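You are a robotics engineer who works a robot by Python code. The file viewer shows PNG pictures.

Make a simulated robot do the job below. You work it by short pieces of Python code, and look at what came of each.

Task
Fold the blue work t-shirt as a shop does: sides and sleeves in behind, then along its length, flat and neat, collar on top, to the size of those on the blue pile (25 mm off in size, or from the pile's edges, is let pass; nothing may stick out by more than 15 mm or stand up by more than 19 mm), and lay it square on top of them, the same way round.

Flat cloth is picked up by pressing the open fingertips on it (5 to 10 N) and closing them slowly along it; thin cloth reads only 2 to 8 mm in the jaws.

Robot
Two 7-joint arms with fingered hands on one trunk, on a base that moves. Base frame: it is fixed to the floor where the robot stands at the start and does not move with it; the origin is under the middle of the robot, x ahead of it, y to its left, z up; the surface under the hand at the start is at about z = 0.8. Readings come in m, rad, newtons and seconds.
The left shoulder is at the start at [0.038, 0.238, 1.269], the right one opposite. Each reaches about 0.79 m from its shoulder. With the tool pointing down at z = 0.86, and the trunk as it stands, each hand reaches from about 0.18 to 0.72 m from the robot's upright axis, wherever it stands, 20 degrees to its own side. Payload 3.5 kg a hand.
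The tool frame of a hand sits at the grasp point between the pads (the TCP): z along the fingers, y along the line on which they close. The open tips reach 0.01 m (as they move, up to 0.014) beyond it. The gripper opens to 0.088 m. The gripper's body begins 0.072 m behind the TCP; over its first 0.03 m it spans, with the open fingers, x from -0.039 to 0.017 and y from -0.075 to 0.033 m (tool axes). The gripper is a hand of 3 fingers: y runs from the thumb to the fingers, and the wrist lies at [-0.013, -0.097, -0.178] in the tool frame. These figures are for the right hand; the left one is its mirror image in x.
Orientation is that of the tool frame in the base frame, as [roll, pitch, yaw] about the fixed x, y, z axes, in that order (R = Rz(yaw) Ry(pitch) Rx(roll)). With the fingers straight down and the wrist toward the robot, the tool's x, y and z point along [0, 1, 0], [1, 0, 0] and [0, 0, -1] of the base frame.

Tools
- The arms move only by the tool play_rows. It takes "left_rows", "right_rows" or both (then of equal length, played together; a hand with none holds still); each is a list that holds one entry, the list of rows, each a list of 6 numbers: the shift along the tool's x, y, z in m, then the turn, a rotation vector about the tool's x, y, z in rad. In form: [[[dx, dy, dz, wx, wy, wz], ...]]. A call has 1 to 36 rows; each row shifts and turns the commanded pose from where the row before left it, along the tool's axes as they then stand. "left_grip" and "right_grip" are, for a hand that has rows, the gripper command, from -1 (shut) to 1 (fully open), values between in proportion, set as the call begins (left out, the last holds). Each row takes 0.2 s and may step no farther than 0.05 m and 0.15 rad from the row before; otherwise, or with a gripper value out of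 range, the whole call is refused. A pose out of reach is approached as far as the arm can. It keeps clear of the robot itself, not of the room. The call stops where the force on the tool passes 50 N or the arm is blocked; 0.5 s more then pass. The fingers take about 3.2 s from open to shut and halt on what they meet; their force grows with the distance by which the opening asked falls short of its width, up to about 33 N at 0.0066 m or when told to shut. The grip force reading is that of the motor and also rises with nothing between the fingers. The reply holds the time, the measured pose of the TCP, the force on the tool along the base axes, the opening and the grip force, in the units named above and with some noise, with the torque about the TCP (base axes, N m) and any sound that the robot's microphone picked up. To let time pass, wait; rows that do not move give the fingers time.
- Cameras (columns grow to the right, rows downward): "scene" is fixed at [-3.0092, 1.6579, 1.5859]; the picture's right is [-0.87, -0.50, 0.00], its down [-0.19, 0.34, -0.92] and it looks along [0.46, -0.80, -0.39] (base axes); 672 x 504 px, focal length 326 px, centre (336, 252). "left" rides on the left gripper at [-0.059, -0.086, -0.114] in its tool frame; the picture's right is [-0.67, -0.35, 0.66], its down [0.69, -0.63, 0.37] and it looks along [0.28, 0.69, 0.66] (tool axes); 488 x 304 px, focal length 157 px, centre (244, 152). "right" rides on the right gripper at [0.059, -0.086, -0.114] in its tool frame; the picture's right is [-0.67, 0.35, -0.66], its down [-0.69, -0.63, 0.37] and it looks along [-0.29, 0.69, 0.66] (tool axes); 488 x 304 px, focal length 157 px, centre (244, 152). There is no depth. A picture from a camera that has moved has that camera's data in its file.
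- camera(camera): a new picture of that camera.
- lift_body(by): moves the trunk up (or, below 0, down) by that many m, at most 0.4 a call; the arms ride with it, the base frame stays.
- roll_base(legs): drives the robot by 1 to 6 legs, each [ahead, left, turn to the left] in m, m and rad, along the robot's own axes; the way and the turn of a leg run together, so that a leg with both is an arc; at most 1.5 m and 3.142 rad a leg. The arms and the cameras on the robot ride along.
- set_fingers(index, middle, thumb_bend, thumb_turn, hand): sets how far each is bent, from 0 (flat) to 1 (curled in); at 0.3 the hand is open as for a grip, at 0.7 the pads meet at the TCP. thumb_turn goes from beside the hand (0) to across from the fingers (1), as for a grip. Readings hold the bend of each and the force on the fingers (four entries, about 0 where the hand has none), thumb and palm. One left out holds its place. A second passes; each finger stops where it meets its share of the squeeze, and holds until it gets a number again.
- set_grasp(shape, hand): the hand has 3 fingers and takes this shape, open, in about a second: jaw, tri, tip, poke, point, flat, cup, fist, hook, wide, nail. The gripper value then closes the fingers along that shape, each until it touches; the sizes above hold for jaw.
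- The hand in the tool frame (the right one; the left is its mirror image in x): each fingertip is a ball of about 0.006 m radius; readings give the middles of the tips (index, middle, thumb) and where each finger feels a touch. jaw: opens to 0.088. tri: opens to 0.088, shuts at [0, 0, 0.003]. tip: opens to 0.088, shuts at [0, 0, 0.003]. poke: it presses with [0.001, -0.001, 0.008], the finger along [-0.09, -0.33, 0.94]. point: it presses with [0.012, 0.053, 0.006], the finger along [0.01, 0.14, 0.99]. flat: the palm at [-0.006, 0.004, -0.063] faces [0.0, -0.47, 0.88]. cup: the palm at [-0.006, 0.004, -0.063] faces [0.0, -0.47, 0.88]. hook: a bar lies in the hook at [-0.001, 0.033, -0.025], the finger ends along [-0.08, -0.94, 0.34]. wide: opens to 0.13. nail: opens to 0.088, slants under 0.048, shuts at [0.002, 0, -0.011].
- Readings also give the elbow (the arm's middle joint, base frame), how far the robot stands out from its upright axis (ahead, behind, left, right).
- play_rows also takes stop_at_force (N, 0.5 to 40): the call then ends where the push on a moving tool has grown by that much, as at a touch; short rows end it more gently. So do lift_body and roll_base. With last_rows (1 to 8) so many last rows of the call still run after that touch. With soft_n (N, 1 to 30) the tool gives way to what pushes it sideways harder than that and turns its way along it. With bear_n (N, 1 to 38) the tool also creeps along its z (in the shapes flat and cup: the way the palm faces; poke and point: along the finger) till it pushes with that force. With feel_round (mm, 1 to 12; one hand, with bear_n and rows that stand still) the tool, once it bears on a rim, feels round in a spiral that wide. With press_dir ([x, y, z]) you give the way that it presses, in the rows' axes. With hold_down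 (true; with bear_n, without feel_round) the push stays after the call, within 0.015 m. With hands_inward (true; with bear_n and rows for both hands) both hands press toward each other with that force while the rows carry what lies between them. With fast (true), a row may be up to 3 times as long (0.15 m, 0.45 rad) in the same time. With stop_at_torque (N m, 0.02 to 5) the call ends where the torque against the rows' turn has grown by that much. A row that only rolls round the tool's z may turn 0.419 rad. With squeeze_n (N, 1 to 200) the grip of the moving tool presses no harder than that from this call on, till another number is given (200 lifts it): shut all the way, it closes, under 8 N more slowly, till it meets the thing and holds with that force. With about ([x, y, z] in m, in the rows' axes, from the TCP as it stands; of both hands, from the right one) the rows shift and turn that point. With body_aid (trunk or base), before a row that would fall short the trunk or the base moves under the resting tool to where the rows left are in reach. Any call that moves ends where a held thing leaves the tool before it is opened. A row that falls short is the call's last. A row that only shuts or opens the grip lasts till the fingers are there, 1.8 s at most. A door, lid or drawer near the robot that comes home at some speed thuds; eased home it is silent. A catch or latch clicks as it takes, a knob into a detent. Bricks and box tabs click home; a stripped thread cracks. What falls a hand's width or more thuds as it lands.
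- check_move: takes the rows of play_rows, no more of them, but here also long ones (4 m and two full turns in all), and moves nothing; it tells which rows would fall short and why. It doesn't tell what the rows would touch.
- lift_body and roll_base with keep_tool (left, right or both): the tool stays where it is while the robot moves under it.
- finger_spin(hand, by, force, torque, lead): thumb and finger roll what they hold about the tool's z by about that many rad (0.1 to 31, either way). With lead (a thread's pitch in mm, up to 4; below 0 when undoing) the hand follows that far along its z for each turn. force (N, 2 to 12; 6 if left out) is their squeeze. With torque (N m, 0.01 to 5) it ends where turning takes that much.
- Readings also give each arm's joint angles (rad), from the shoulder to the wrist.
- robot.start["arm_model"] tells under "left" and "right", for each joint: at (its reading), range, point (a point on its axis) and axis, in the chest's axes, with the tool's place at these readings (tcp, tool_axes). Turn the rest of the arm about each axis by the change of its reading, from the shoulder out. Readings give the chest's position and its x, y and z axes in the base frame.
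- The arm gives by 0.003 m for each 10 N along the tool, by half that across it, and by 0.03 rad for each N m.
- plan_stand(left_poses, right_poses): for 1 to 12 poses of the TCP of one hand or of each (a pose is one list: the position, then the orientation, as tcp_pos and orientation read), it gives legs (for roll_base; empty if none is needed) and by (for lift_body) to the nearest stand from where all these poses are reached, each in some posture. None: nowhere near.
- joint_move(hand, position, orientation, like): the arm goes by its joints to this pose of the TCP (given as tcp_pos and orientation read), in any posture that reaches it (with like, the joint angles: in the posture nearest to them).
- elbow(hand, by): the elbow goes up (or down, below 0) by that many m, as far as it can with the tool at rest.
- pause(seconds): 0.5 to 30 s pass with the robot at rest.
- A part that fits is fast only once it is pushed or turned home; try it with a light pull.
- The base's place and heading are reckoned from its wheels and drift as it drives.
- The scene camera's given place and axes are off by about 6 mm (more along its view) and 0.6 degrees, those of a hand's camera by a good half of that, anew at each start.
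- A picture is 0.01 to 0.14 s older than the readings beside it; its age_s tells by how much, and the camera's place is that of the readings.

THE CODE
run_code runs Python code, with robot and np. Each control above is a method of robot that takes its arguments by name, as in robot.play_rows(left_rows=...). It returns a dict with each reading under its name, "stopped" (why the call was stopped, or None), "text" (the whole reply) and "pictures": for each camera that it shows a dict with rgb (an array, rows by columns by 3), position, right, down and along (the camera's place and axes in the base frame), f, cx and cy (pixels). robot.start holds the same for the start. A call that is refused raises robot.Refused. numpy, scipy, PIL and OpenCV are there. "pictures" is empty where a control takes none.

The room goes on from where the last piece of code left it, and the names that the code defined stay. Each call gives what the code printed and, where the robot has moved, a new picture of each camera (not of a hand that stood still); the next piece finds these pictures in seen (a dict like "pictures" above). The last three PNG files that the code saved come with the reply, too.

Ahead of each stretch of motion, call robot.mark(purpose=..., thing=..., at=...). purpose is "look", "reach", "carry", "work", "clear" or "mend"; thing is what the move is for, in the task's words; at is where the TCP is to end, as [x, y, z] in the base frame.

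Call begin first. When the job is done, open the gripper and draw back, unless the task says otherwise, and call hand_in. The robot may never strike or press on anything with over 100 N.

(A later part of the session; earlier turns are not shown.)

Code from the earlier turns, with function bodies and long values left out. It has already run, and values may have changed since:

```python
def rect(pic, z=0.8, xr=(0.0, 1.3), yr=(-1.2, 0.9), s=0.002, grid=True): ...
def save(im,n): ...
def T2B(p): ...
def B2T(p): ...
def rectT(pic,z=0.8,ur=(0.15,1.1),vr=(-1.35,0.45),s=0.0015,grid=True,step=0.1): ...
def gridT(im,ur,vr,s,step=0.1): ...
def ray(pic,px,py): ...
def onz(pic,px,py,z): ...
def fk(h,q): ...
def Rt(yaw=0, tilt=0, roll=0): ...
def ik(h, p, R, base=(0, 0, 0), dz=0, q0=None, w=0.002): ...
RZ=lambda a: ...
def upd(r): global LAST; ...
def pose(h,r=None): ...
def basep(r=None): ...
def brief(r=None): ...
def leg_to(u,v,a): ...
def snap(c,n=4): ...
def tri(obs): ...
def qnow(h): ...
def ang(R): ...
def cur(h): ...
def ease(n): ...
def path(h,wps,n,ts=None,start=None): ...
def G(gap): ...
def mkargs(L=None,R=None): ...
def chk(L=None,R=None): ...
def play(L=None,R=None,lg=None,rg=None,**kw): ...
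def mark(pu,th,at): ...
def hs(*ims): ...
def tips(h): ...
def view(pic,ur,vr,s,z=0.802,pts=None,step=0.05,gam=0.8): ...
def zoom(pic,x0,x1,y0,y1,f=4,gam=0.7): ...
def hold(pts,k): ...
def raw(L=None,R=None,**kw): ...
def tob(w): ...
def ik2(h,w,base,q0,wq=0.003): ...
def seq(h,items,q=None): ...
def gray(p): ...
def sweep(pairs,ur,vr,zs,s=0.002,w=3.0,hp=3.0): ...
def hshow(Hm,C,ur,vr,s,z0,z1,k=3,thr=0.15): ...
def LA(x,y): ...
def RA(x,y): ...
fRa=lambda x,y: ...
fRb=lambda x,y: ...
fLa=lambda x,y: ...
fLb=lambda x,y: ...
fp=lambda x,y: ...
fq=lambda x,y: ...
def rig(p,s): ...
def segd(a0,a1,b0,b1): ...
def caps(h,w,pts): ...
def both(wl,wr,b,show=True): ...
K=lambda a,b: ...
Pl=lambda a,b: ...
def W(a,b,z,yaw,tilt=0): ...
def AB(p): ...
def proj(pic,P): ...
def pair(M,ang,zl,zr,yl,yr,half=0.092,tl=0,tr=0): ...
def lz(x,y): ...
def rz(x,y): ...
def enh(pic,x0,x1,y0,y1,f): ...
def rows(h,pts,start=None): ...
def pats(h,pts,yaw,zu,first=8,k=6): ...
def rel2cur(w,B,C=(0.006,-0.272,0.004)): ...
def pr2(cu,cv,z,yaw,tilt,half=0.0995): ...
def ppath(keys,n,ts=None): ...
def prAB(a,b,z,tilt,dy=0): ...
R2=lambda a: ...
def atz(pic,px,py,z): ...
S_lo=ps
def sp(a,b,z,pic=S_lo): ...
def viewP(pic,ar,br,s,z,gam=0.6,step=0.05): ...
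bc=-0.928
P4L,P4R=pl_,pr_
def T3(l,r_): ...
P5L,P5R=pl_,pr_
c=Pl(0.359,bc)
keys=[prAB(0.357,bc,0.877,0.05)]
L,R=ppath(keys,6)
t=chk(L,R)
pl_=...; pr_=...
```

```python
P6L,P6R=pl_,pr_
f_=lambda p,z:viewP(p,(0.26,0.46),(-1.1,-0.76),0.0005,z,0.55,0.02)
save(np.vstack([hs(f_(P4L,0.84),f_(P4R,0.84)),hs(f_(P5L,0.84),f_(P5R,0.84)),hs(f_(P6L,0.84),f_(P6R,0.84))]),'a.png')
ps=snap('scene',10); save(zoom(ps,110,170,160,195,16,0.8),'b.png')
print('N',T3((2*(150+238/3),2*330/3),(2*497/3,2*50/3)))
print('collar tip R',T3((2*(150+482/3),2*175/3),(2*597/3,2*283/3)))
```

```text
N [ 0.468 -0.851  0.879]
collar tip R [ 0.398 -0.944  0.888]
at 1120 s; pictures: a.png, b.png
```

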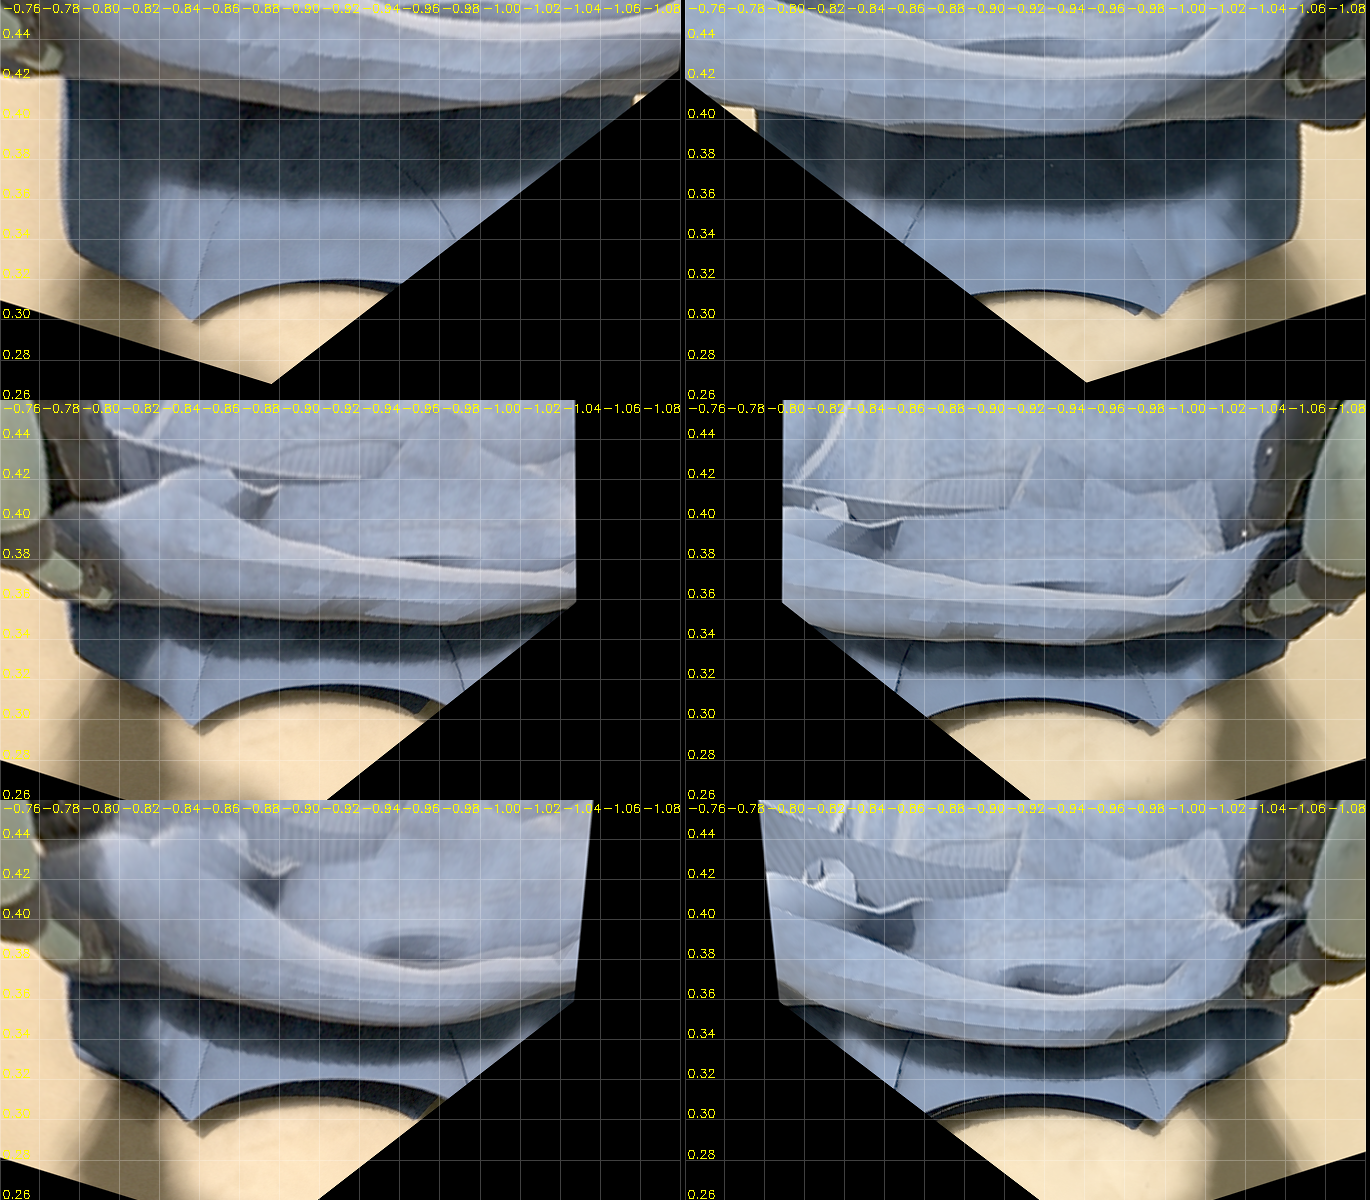

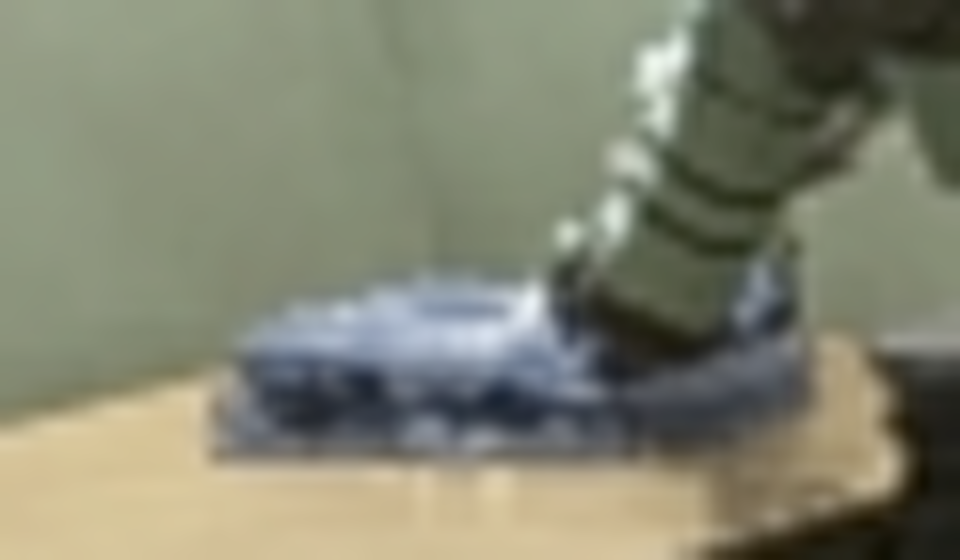

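```python
print(G(0),G(0.022))
c=Pl(0.359,bc); mark('mend','the folded blue t-shirt, to lay it 3 cm farther',[c[0],c[1],0.873])
L,R=ppath([prAB(0.359,bc,0.873,-0.03)],4); t=chk(L,R)
L=np.vstack([L]+[L[-1:]]*4); R=np.vstack([R]+[R[-1:]]*4)
a=mkargs(L,R)
r=upd(robot.play_rows(**a,left_grip=-1,right_grip=-1,squeeze_n=18)); brief()
pl_=snap('left',3); pr_=snap('right',3)
save(zoom(pl_,150,488,0,260,3,0.6),'b.png'); save(zoom(pr_,0,338,0,260,3,0.6),'c.png')
```

```text
-1.0 -0.5
left_rows max step 0.002 0.025
right_rows max step 0.001 0.026
every row is in reach
left fingertips at the last pose, as now bent (base frame): [[0.739, -0.536, 0.87], [0.734, -0.522, 0.87], [0.719, -0.543, 0.871]]
right fingertips at the last pose, as now bent (base frame): [[0.835, -0.699, 0.869], [0.84, -0.713, 0.869], [0.818, -0.715, 0.872]]
t 1122.0 stopped None base [ 0.    -0.712  0.003] chest z 1.1841
left [ 0.4885 -0.7597  0.8733] roll,tilt,yaw [-0.003 -0.027  0.164] F [-0.5  0.2  0.2] gap 0.009 gf 18.0 ff [0.0, 0.0, 0.0, 0.1, 0.0, 0.0] elb [ 0.253 -0.527  0.962] q [0.812, -0.016, -0.73, 1.546, 0.674, -2.149, 1.822]
right [ 0.52   -0.9562  0.873 ] roll,tilt,yaw [-0.004 -0.03   0.161] F [ 0.  -1.6  1.5] gap 0.0096 gf 17.9 ff [0.0, 0.1, 0.0, 0.0, 0.0, 0.0] elb [ 0.201 -1.15   1.01 ] q [0.565, 0.845, -0.483, 1.864, 1.087, -1.506, 1.018]
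at 1122 s; pictures: scene, right, left, b.png, c.png
```

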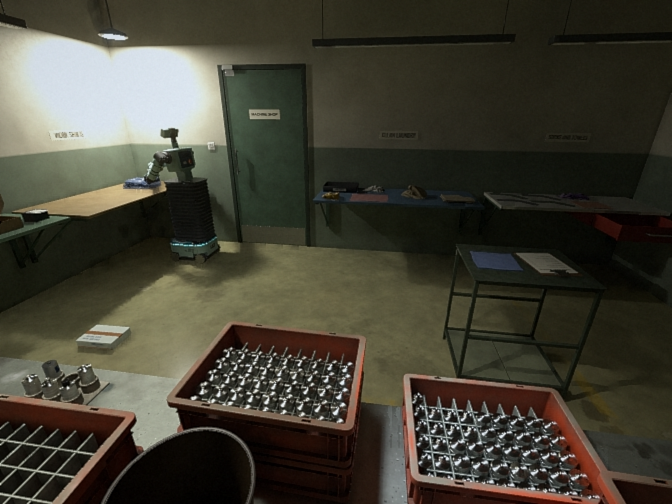

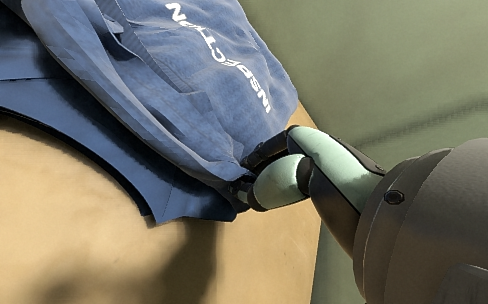

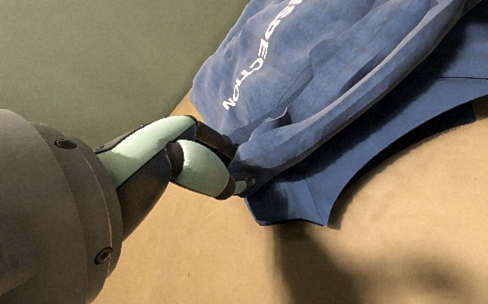

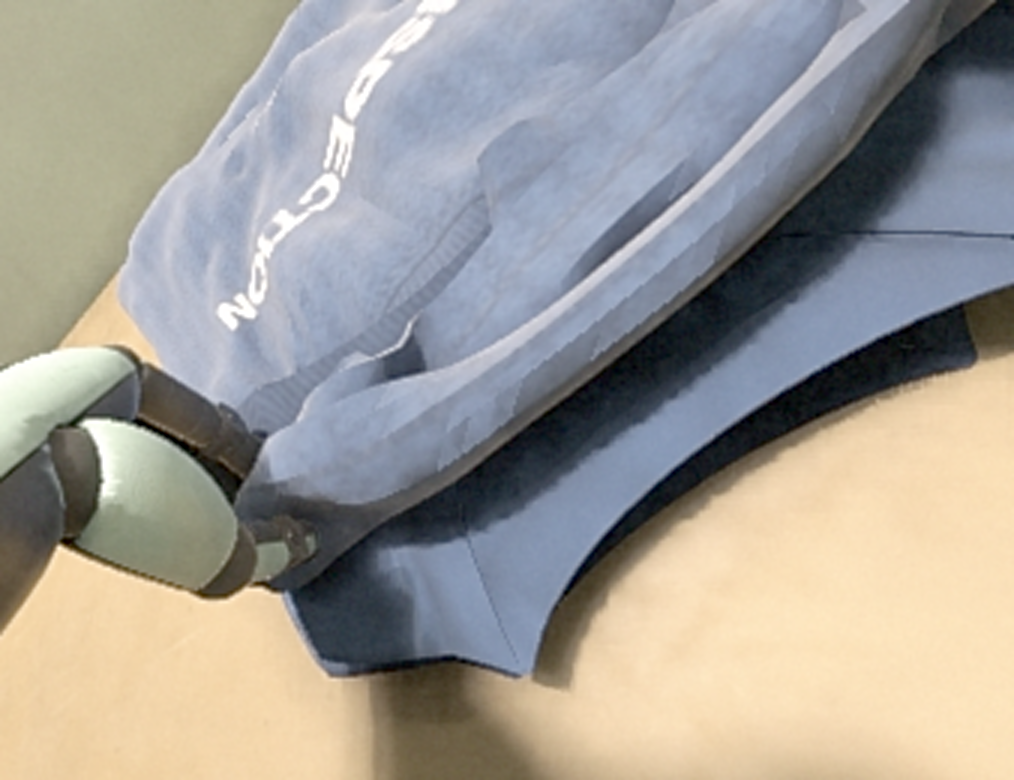

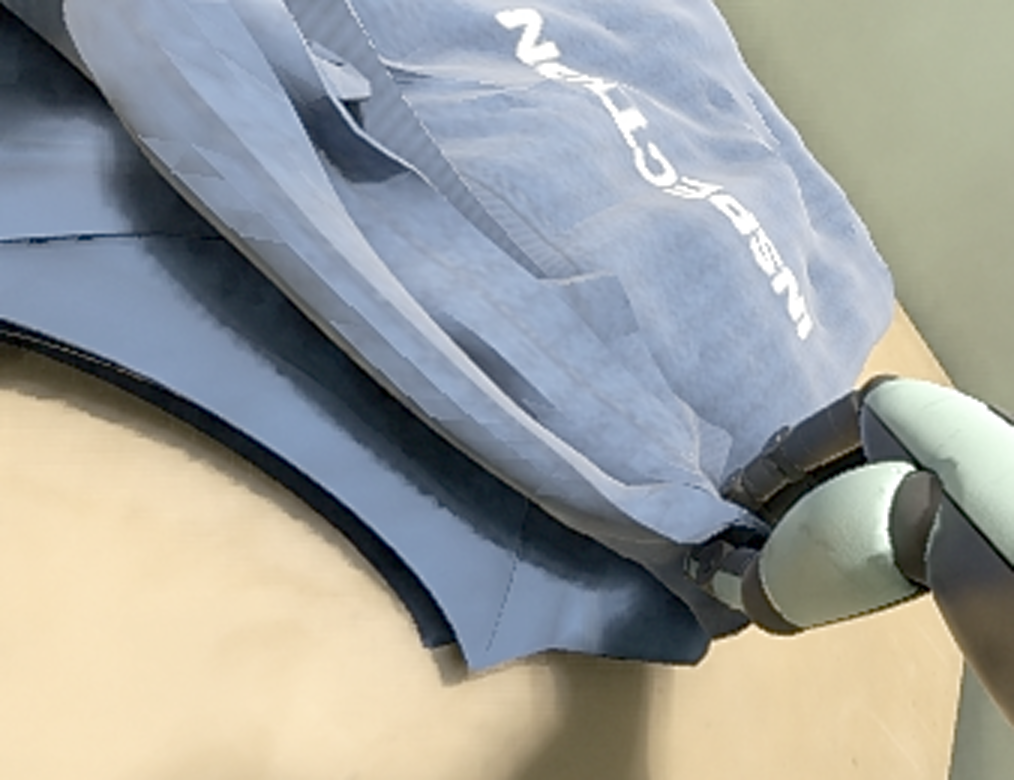

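```python
keys=[prAB(0.385,bc,0.915,0.08),prAB(0.432,bc,0.975,0.22),prAB(0.482,bc,1.028,0.35)]
L,R=ppath(keys,16); t=chk(L,R)
if 'short' not in t:
    c=Pl(0.482,bc); mark('mend','the folded blue t-shirt, to lay it 3 cm farther',[c[0],c[1],1.028])
    r=play(L,R)
    ps=snap('scene',10); pl_=snap('left',3); pr_=snap('right',3)
    save(zoom(ps,110,170,145,195,16,0.8),'a.png'); save(zoom(pl_,0,488,0,304,2,0.6),'b.png'); save(zoom(pr_,0,488,0,304,2,0.6),'c.png')
```

```text
left_rows max step 0.017 0.03
right_rows max step 0.017 0.031
every row is in reach
left fingertips at the last pose, as now bent (base frame): [[0.842, -0.476, 1.029], [0.838, -0.462, 1.029], [0.829, -0.479, 1.025]]
right fingertips at the last pose, as now bent (base frame): [[0.94, -0.639, 1.03], [0.944, -0.652, 1.029], [0.929, -0.65, 1.025]]
t 1125.7 stopped None base [ 0.    -0.712  0.003] chest z 1.1844
left [ 0.6097 -0.739   1.0274] roll,tilt,yaw [-0.003  0.348  0.161] F [-3.1  1.7 -2.1] gap 0.0087 gf 17.7 ff [0.0, 0.1, 0.0, 0.0, 0.1, 0.0] elb [ 0.328 -0.515  1.054] q [1.175, 0.122, -0.693, 1.442, 0.59, -1.984, 1.714]
right [ 0.6425 -0.9359  1.0275] roll,tilt,yaw [0.003 0.348 0.164] F [-1.   0.5  1.2] gap 0.0096 gf 17.9 ff [0.0, 0.0, 0.0, 0.0, 0.0, 0.0] elb [ 0.271 -1.12   1.054] q [0.862, 0.784, -0.396, 1.689, 0.976, -1.34, 0.894]
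at 1127 s; pictures: scene, right, left, a.png, b.png, c.png
```

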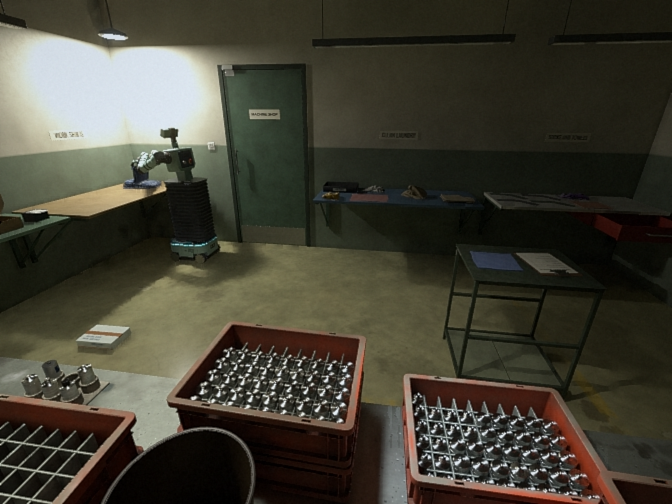

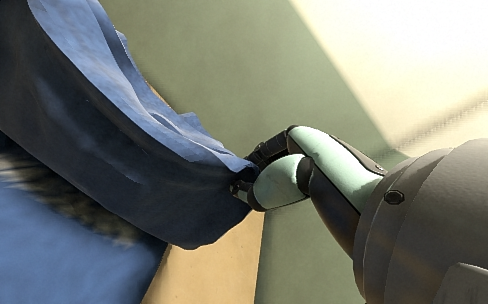

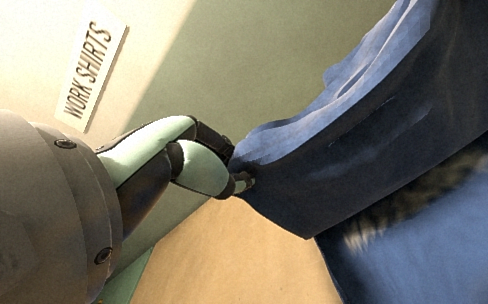

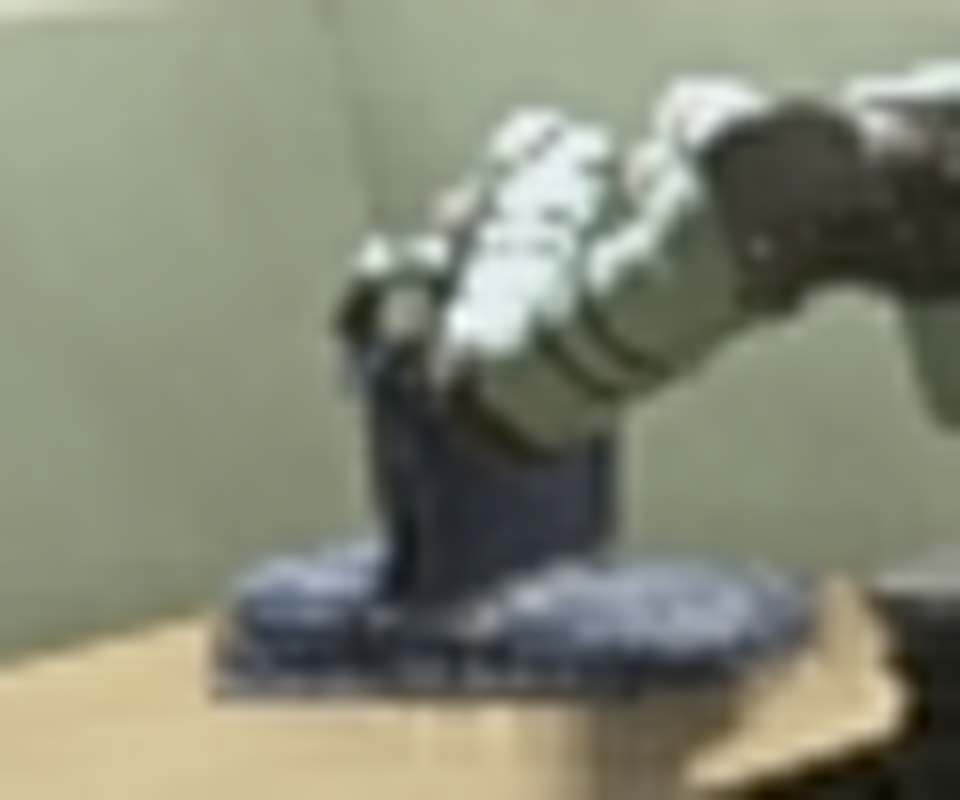

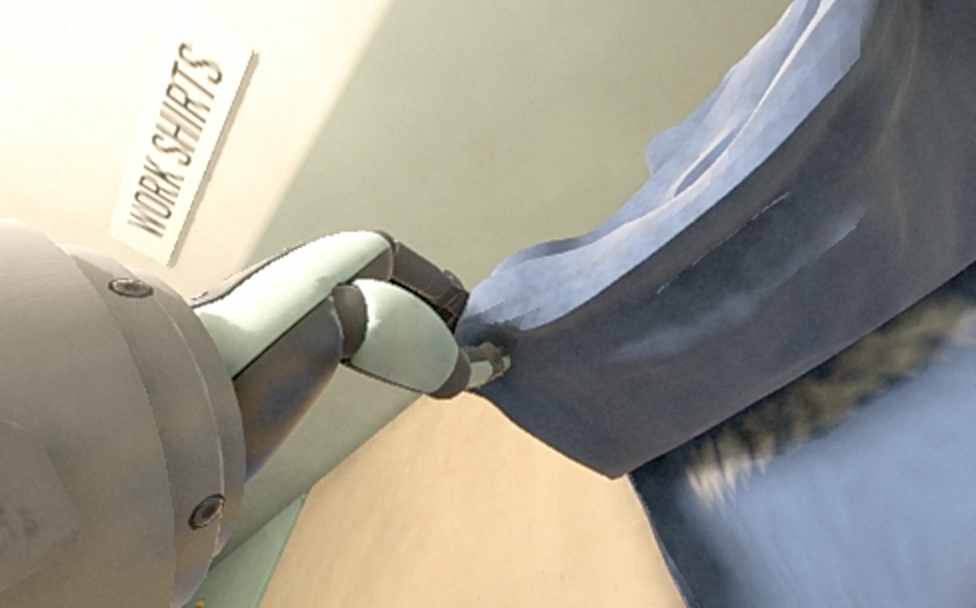

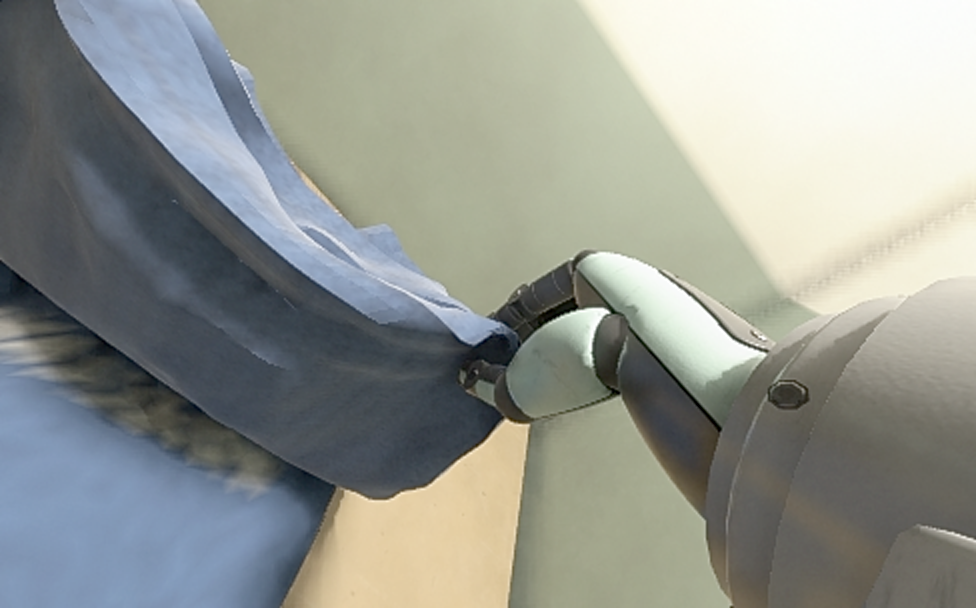

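```python
bc=-0.929
keys=[prAB(0.545,bc,1.095,0.55),prAB(0.605,bc,1.155,0.75),prAB(0.646,bc,1.163,0.86)]
L,R=ppath(keys,18); t=chk(L,R)
if 'short' not in t:
    c=Pl(0.646,bc); mark('mend','the folded blue t-shirt, to lay it 3 cm farther',[c[0],c[1],1.163])
    r=play(L,R)
    ps=snap('scene',12); pl_=snap('left',3); pr_=snap('right',3); S_lo2=ps
    save(hs(zoom(S_lo,110,150,145,195,16,0.8),zoom(ps,110,150,145,195,16,0.8)),'a.png'); save(zoom(pl_,0,488,0,304,2,0.6),'b.png'); save(zoom(pr_,0,488,0,304,2,0.6),'c.png')
```

```text
left_rows max step 0.018 0.038
right_rows max step 0.018 0.038
every row is in reach
left fingertips at the last pose, as now bent (base frame): [[0.984, -0.395, 1.17], [0.979, -0.383, 1.171], [0.973, -0.397, 1.16]]
right fingertips at the last pose, as now bent (base frame): [[1.079, -0.56, 1.171], [1.085, -0.572, 1.17], [1.071, -0.568, 1.161]]
t 1131.4 stopped None base [ 0.    -0.712  0.003] chest z 1.184
left [ 0.772  -0.7151  1.1633] roll,tilt,yaw [0.003 0.859 0.16 ] F [-2.6 -0.2 -1.8] gap 0.009 gf 17.9 ff [0.0, 0.0, 0.1, 0.1, 0.1, 0.0] elb [ 0.359 -0.542  1.174] q [1.593, 0.171, -0.915, 0.756, 0.152, -1.194, 1.667]
right [ 0.8037 -0.9098  1.1631] roll,tilt,yaw [-0.002  0.861  0.159] F [-0.5 -0.9  2.4] gap 0.0093 gf 17.8 ff [0.0, 0.0, 0.0, 0.1, 0.0, 0.0] elb [ 0.344 -1.032  1.118] q [1.244, 0.564, -0.403, 1.012, 0.538, -0.581, 0.574]
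at 1132 s; pictures: scene, right, left, a.png, b.png, c.png
```

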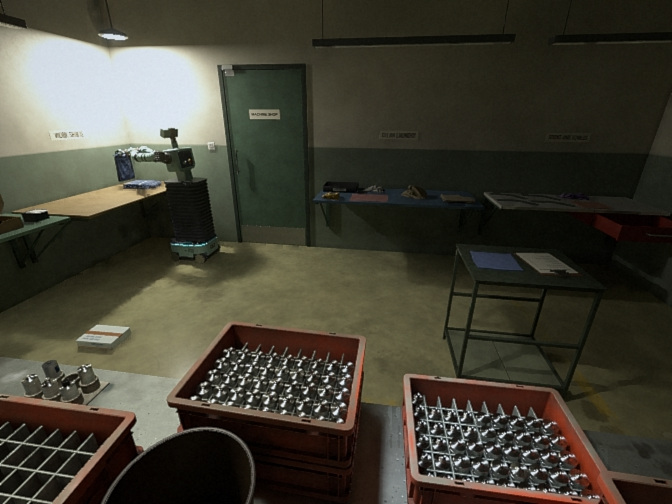

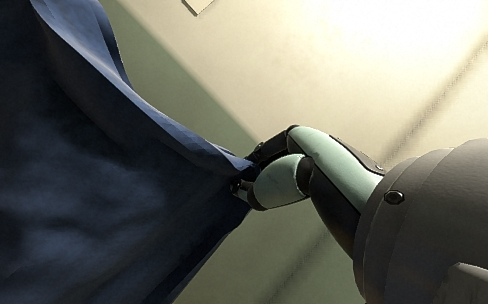

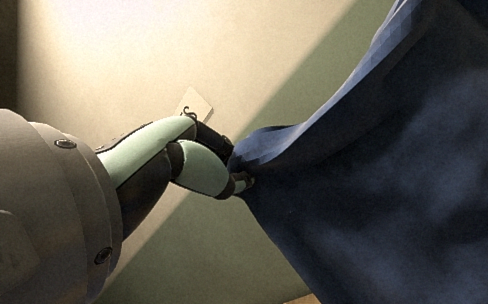

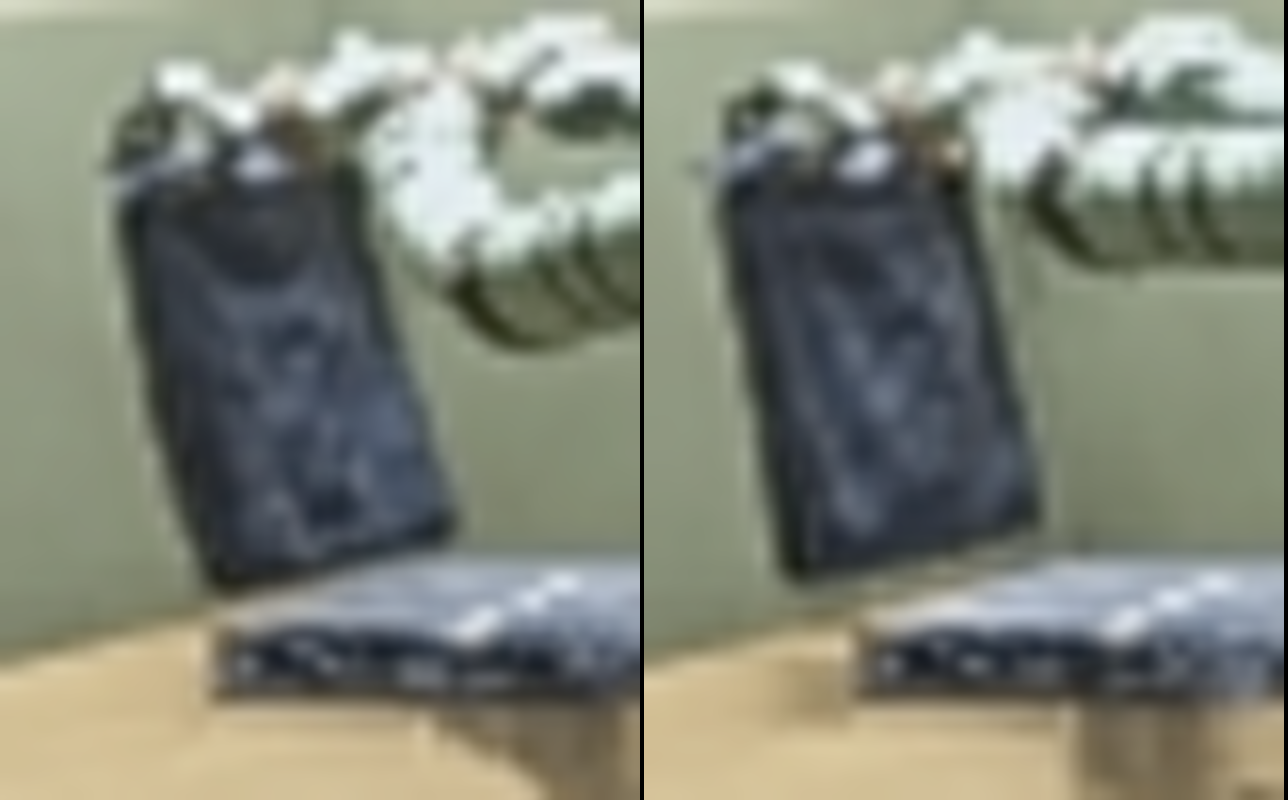

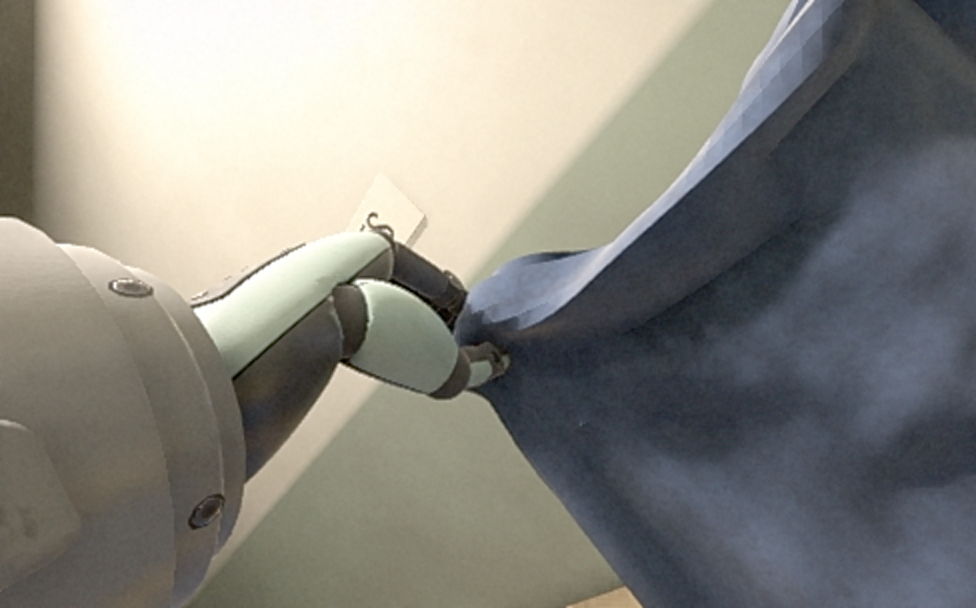

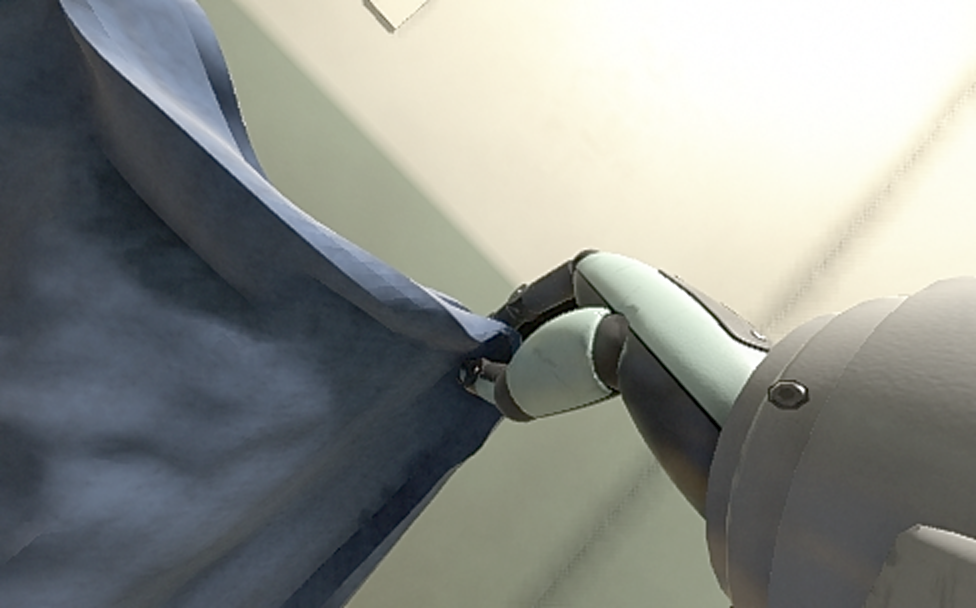

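```python
keys=[prAB(0.622,bc,1.140,0.82),prAB(0.610,bc,1.120,0.78),prAB(0.572,bc,1.100,0.66),prAB(0.532,bc,1.066,0.52),prAB(0.490,bc,1.022,0.38)]
ts=np.array([0,0.17,0.32,0.54,0.76,1.0])
L,R=ppath(keys,24,ts=ts); t=chk(L,R)
if 'short' not in t:
    c=Pl(0.39,bc); mark('carry','the folded blue t-shirt onto the blue pile',[c[0],c[1],0.878])
    r=play(L,R)
    ps=snap('scene',12); pl_=snap('left',3); pr_=snap('right',3); S_mid=ps
    save(zoom(ps,110,170,145,195,16,0.8),'a.png')
    save(hs(viewP(pl_,(0.3,0.7),(-1.12,-0.74),0.0006,0.845,0.5),viewP(pr_,(0.3,0.7),(-1.12,-0.74),0.0006,0.845,0.5)),'b.png')
```

```text
left_rows max step 0.013 0.036
right_rows max step 0.013 0.036
every row is in reach
left fingertips at the last pose, as now bent (base frame): [[0.85, -0.471, 1.023], [0.845, -0.459, 1.024], [0.836, -0.475, 1.02]]
right fingertips at the last pose, as now bent (base frame): [[0.947, -0.638, 1.025], [0.952, -0.65, 1.023], [0.937, -0.647, 1.022]]
t 1137.7 stopped None base [ 0.    -0.712  0.003] chest z 1.1837
left [ 0.6176 -0.739   1.0222] roll,tilt,yaw [0.003 0.384 0.166] F [0.6 0.4 0.5] gap 0.009 gf 18.8 ff [0.1, 0.0, 0.0, 0.1, 0.0, 0.0] elb [ 0.328 -0.514  1.054] q [1.18, 0.126, -0.723, 1.414, 0.538, -1.934, 1.716]
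right [ 0.6493 -0.9374  1.022 ] roll,tilt,yaw [0.002 0.383 0.16 ] F [-0.2  1.1  2.3] gap 0.0093 gf 17.5 ff [0.0, 0.0, 0.0, 0.0, 0.0, 0.0] elb [ 0.269 -1.116  1.044] q [0.84, 0.757, -0.379, 1.676, 0.911, -1.29, 0.864]
at 1138 s; pictures: scene, right, left, a.png, b.png
```

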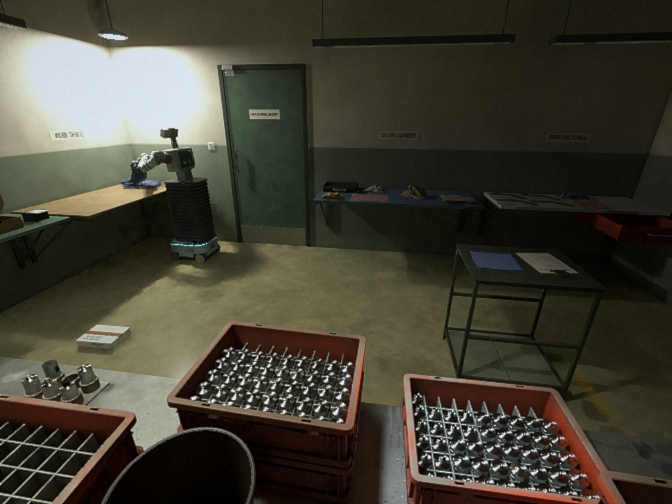

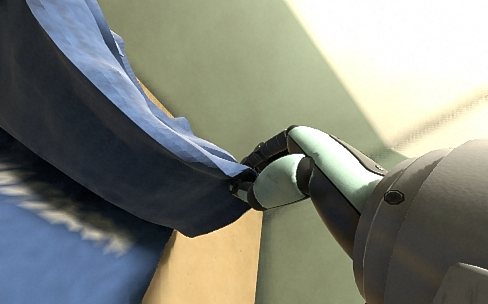

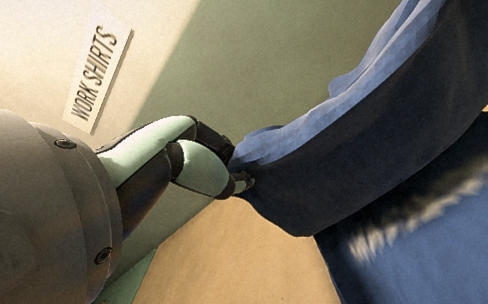

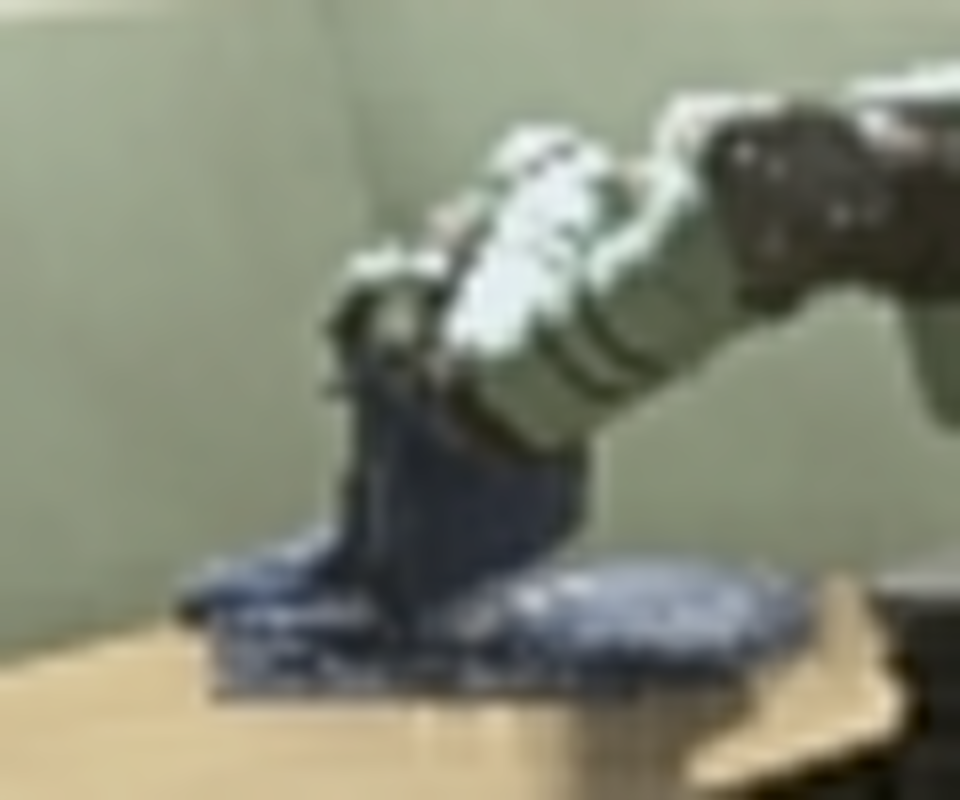

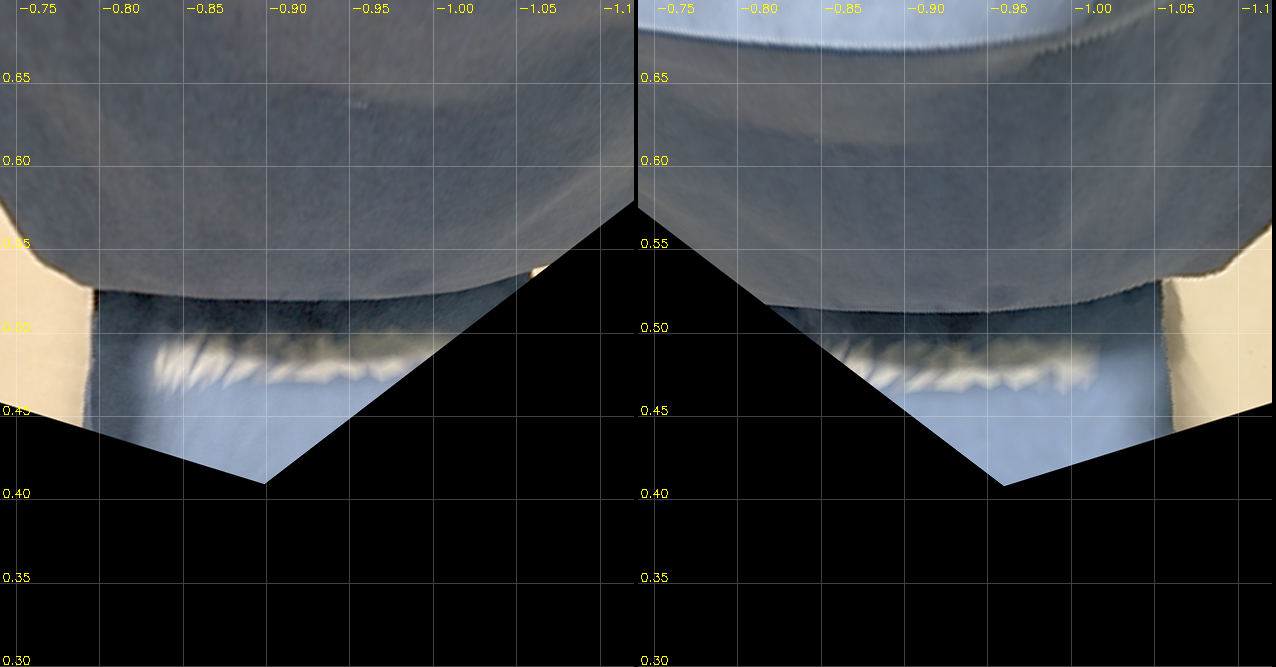

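```python
keys=[prAB(0.445,bc,0.968,0.22),prAB(0.410,bc,0.918,0.08),prAB(0.392,bc,0.880,0.0)]
L,R=ppath(keys,18); t=chk(L,R)
if 'short' not in t:
    r=play(L,R)
    ps=snap('scene',12); pl_=snap('left',3); pr_=snap('right',3); S_end=ps
    save(zoom(ps,110,170,160,195,16,0.8),'a.png')
    save(hs(zoom(pl_,150,488,0,260,2,0.6),zoom(pr_,0,338,0,260,2,0.6)),'b.png')
    save(hs(viewP(pl_,(0.25,0.7),(-1.12,-0.74),0.0006,0.872,0.6),viewP(pr_,(0.25,0.7),(-1.12,-0.74),0.0006,0.872,0.6)),'c.png')
```

```text
left_rows max step 0.013 0.031
right_rows max step 0.013 0.031
every row is in reach
left fingertips at the last pose, as now bent (base frame): [[0.765, -0.521, 0.877], [0.76, -0.51, 0.877], [0.751, -0.525, 0.879]]
right fingertips at the last pose, as now bent (base frame): [[0.862, -0.686, 0.878], [0.866, -0.699, 0.878], [0.851, -0.696, 0.879]]
t 1142.4 stopped None base [ 0.    -0.712  0.003] chest z 1.1843
left [ 0.5208 -0.7554  0.88  ] roll,tilt,yaw [-0.002  0.002  0.159] F [-0.2  0.2 -0.6] gap 0.0087 gf 18.2 ff [0.0, 0.0, 0.1, 0.0, 0.0, 0.0] elb [ 0.274 -0.523  0.98 ] q [0.895, 0.019, -0.73, 1.457, 0.672, -2.047, 1.777]
right [ 0.5529 -0.9518  0.8806] roll,tilt,yaw [0.    0.    0.166] F [ 1.2 -1.5  3.2] gap 0.0084 gf 17.8 ff [0.0, 0.0, 0.0, 0.1, 0.1, 0.0] elb [ 0.221 -1.135  1.01 ] q [0.634, 0.791, -0.475, 1.752, 1.072, -1.471, 0.944]
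at 1143 s; pictures: scene, right, left, a.png, b.png, c.png
```

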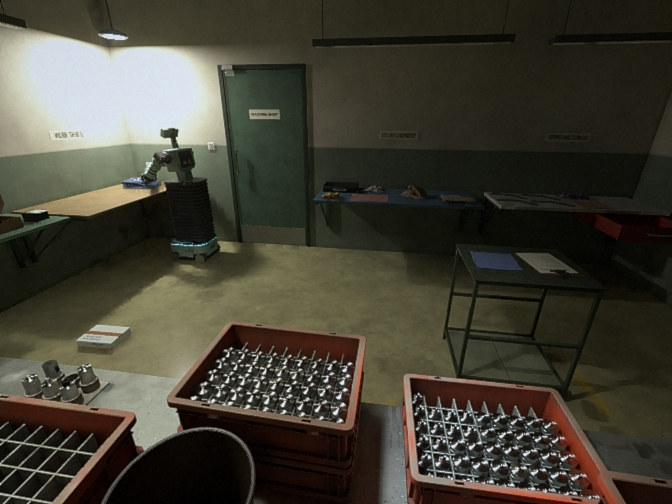

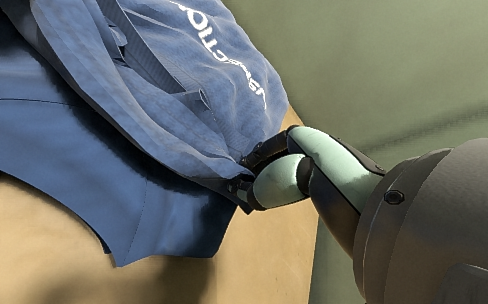

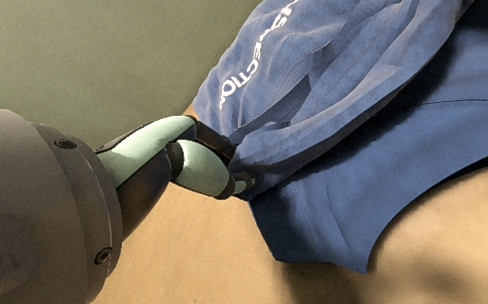

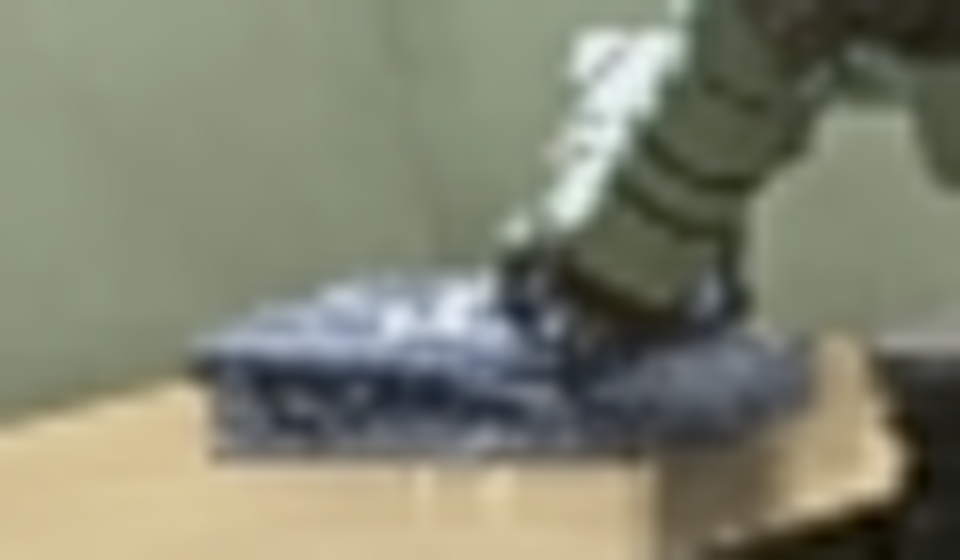

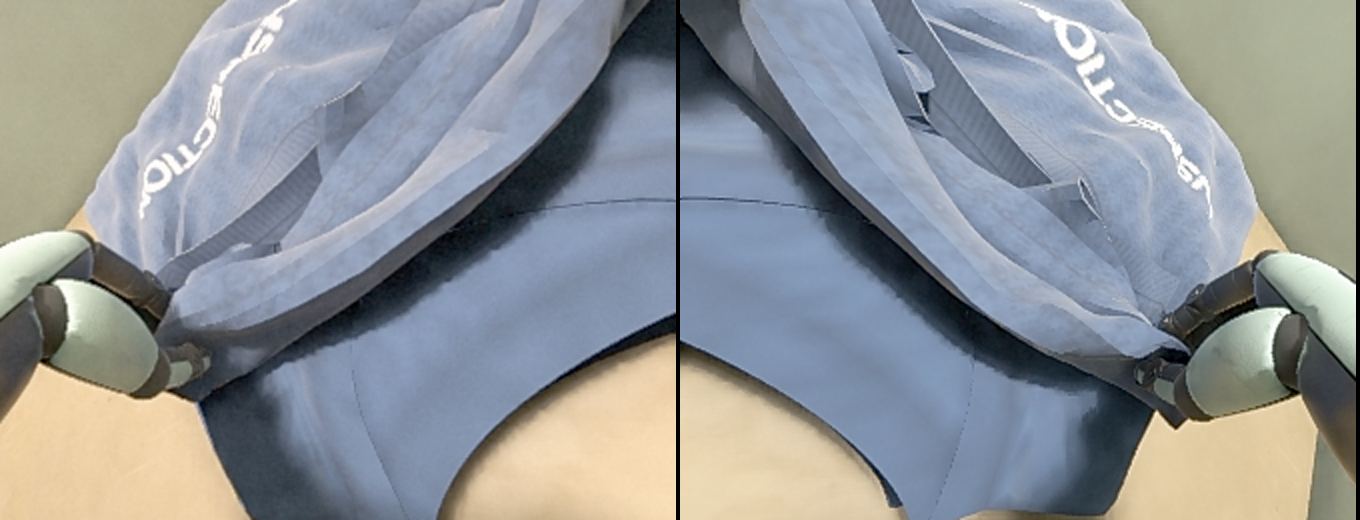

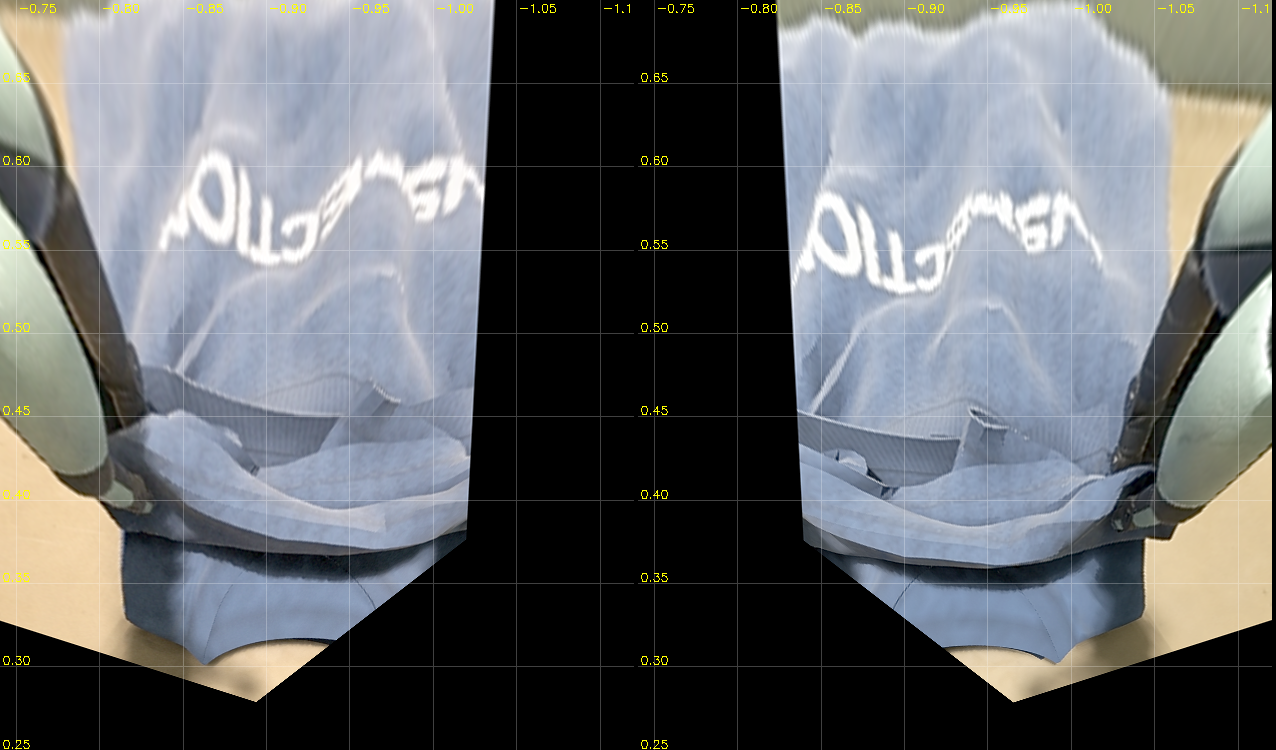

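```python
keys=[prAB(0.381,bc,0.875,0.0)]
L,R=ppath(keys,5); t=chk(L,R)
if 'short' not in t:
    r=play(L,R)
    ps=snap('scene',12); pl_=snap('left',3); pr_=snap('right',3); S_end2=ps
    save(np.vstack([zoom(S_end,110,170,170,192,16,0.8),zoom(ps,110,170,170,192,16,0.8)]),'a.png')
    save(hs(zoom(pl_,150,488,0,260,2,0.6),zoom(pr_,0,338,0,260,2,0.6)),'b.png')
    save(hs(viewP(pl_,(0.25,0.7),(-1.12,-0.74),0.0006,0.872,0.6),viewP(pr_,(0.25,0.7),(-1.12,-0.74),0.0006,0.872,0.6)),'c.png')
```

```text
left_rows max step 0.003 0.002
right_rows max step 0.003 0.002
every row is in reach
left fingertips at the last pose, as now bent (base frame): [[0.755, -0.527, 0.873], [0.75, -0.515, 0.873], [0.741, -0.531, 0.874]]
right fingertips at the last pose, as now bent (base frame): [[0.851, -0.691, 0.873], [0.857, -0.704, 0.873], [0.84, -0.701, 0.874]]
t 1144.7 stopped None base [ 0.    -0.712  0.003] chest z 1.1842
left [ 0.51   -0.7572  0.875 ] roll,tilt,yaw [ 0.    -0.006  0.161] F [ 1.9 -0.2  1.6] gap 0.0087 gf 18.0 ff [0.0, 0.0, 0.0, 0.0, 0.0, 0.0] elb [ 0.267 -0.524  0.974] q [0.866, 0.009, -0.735, 1.484, 0.667, -2.073, 1.791]
right [ 0.5424 -0.9536  0.875 ] roll,tilt,yaw [0.    0.    0.166] F [ 3.7 -1.6  2.1] gap 0.0081 gf 18.0 ff [0.0, 0.1, 0.0, 0.1, 0.0, 0.0] elb [ 0.212 -1.14   1.007] q [0.597, 0.803, -0.471, 1.791, 1.058, -1.464, 0.956]
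at 1155 s; pictures: scene, right, left, a.png, b.png, c.png
```

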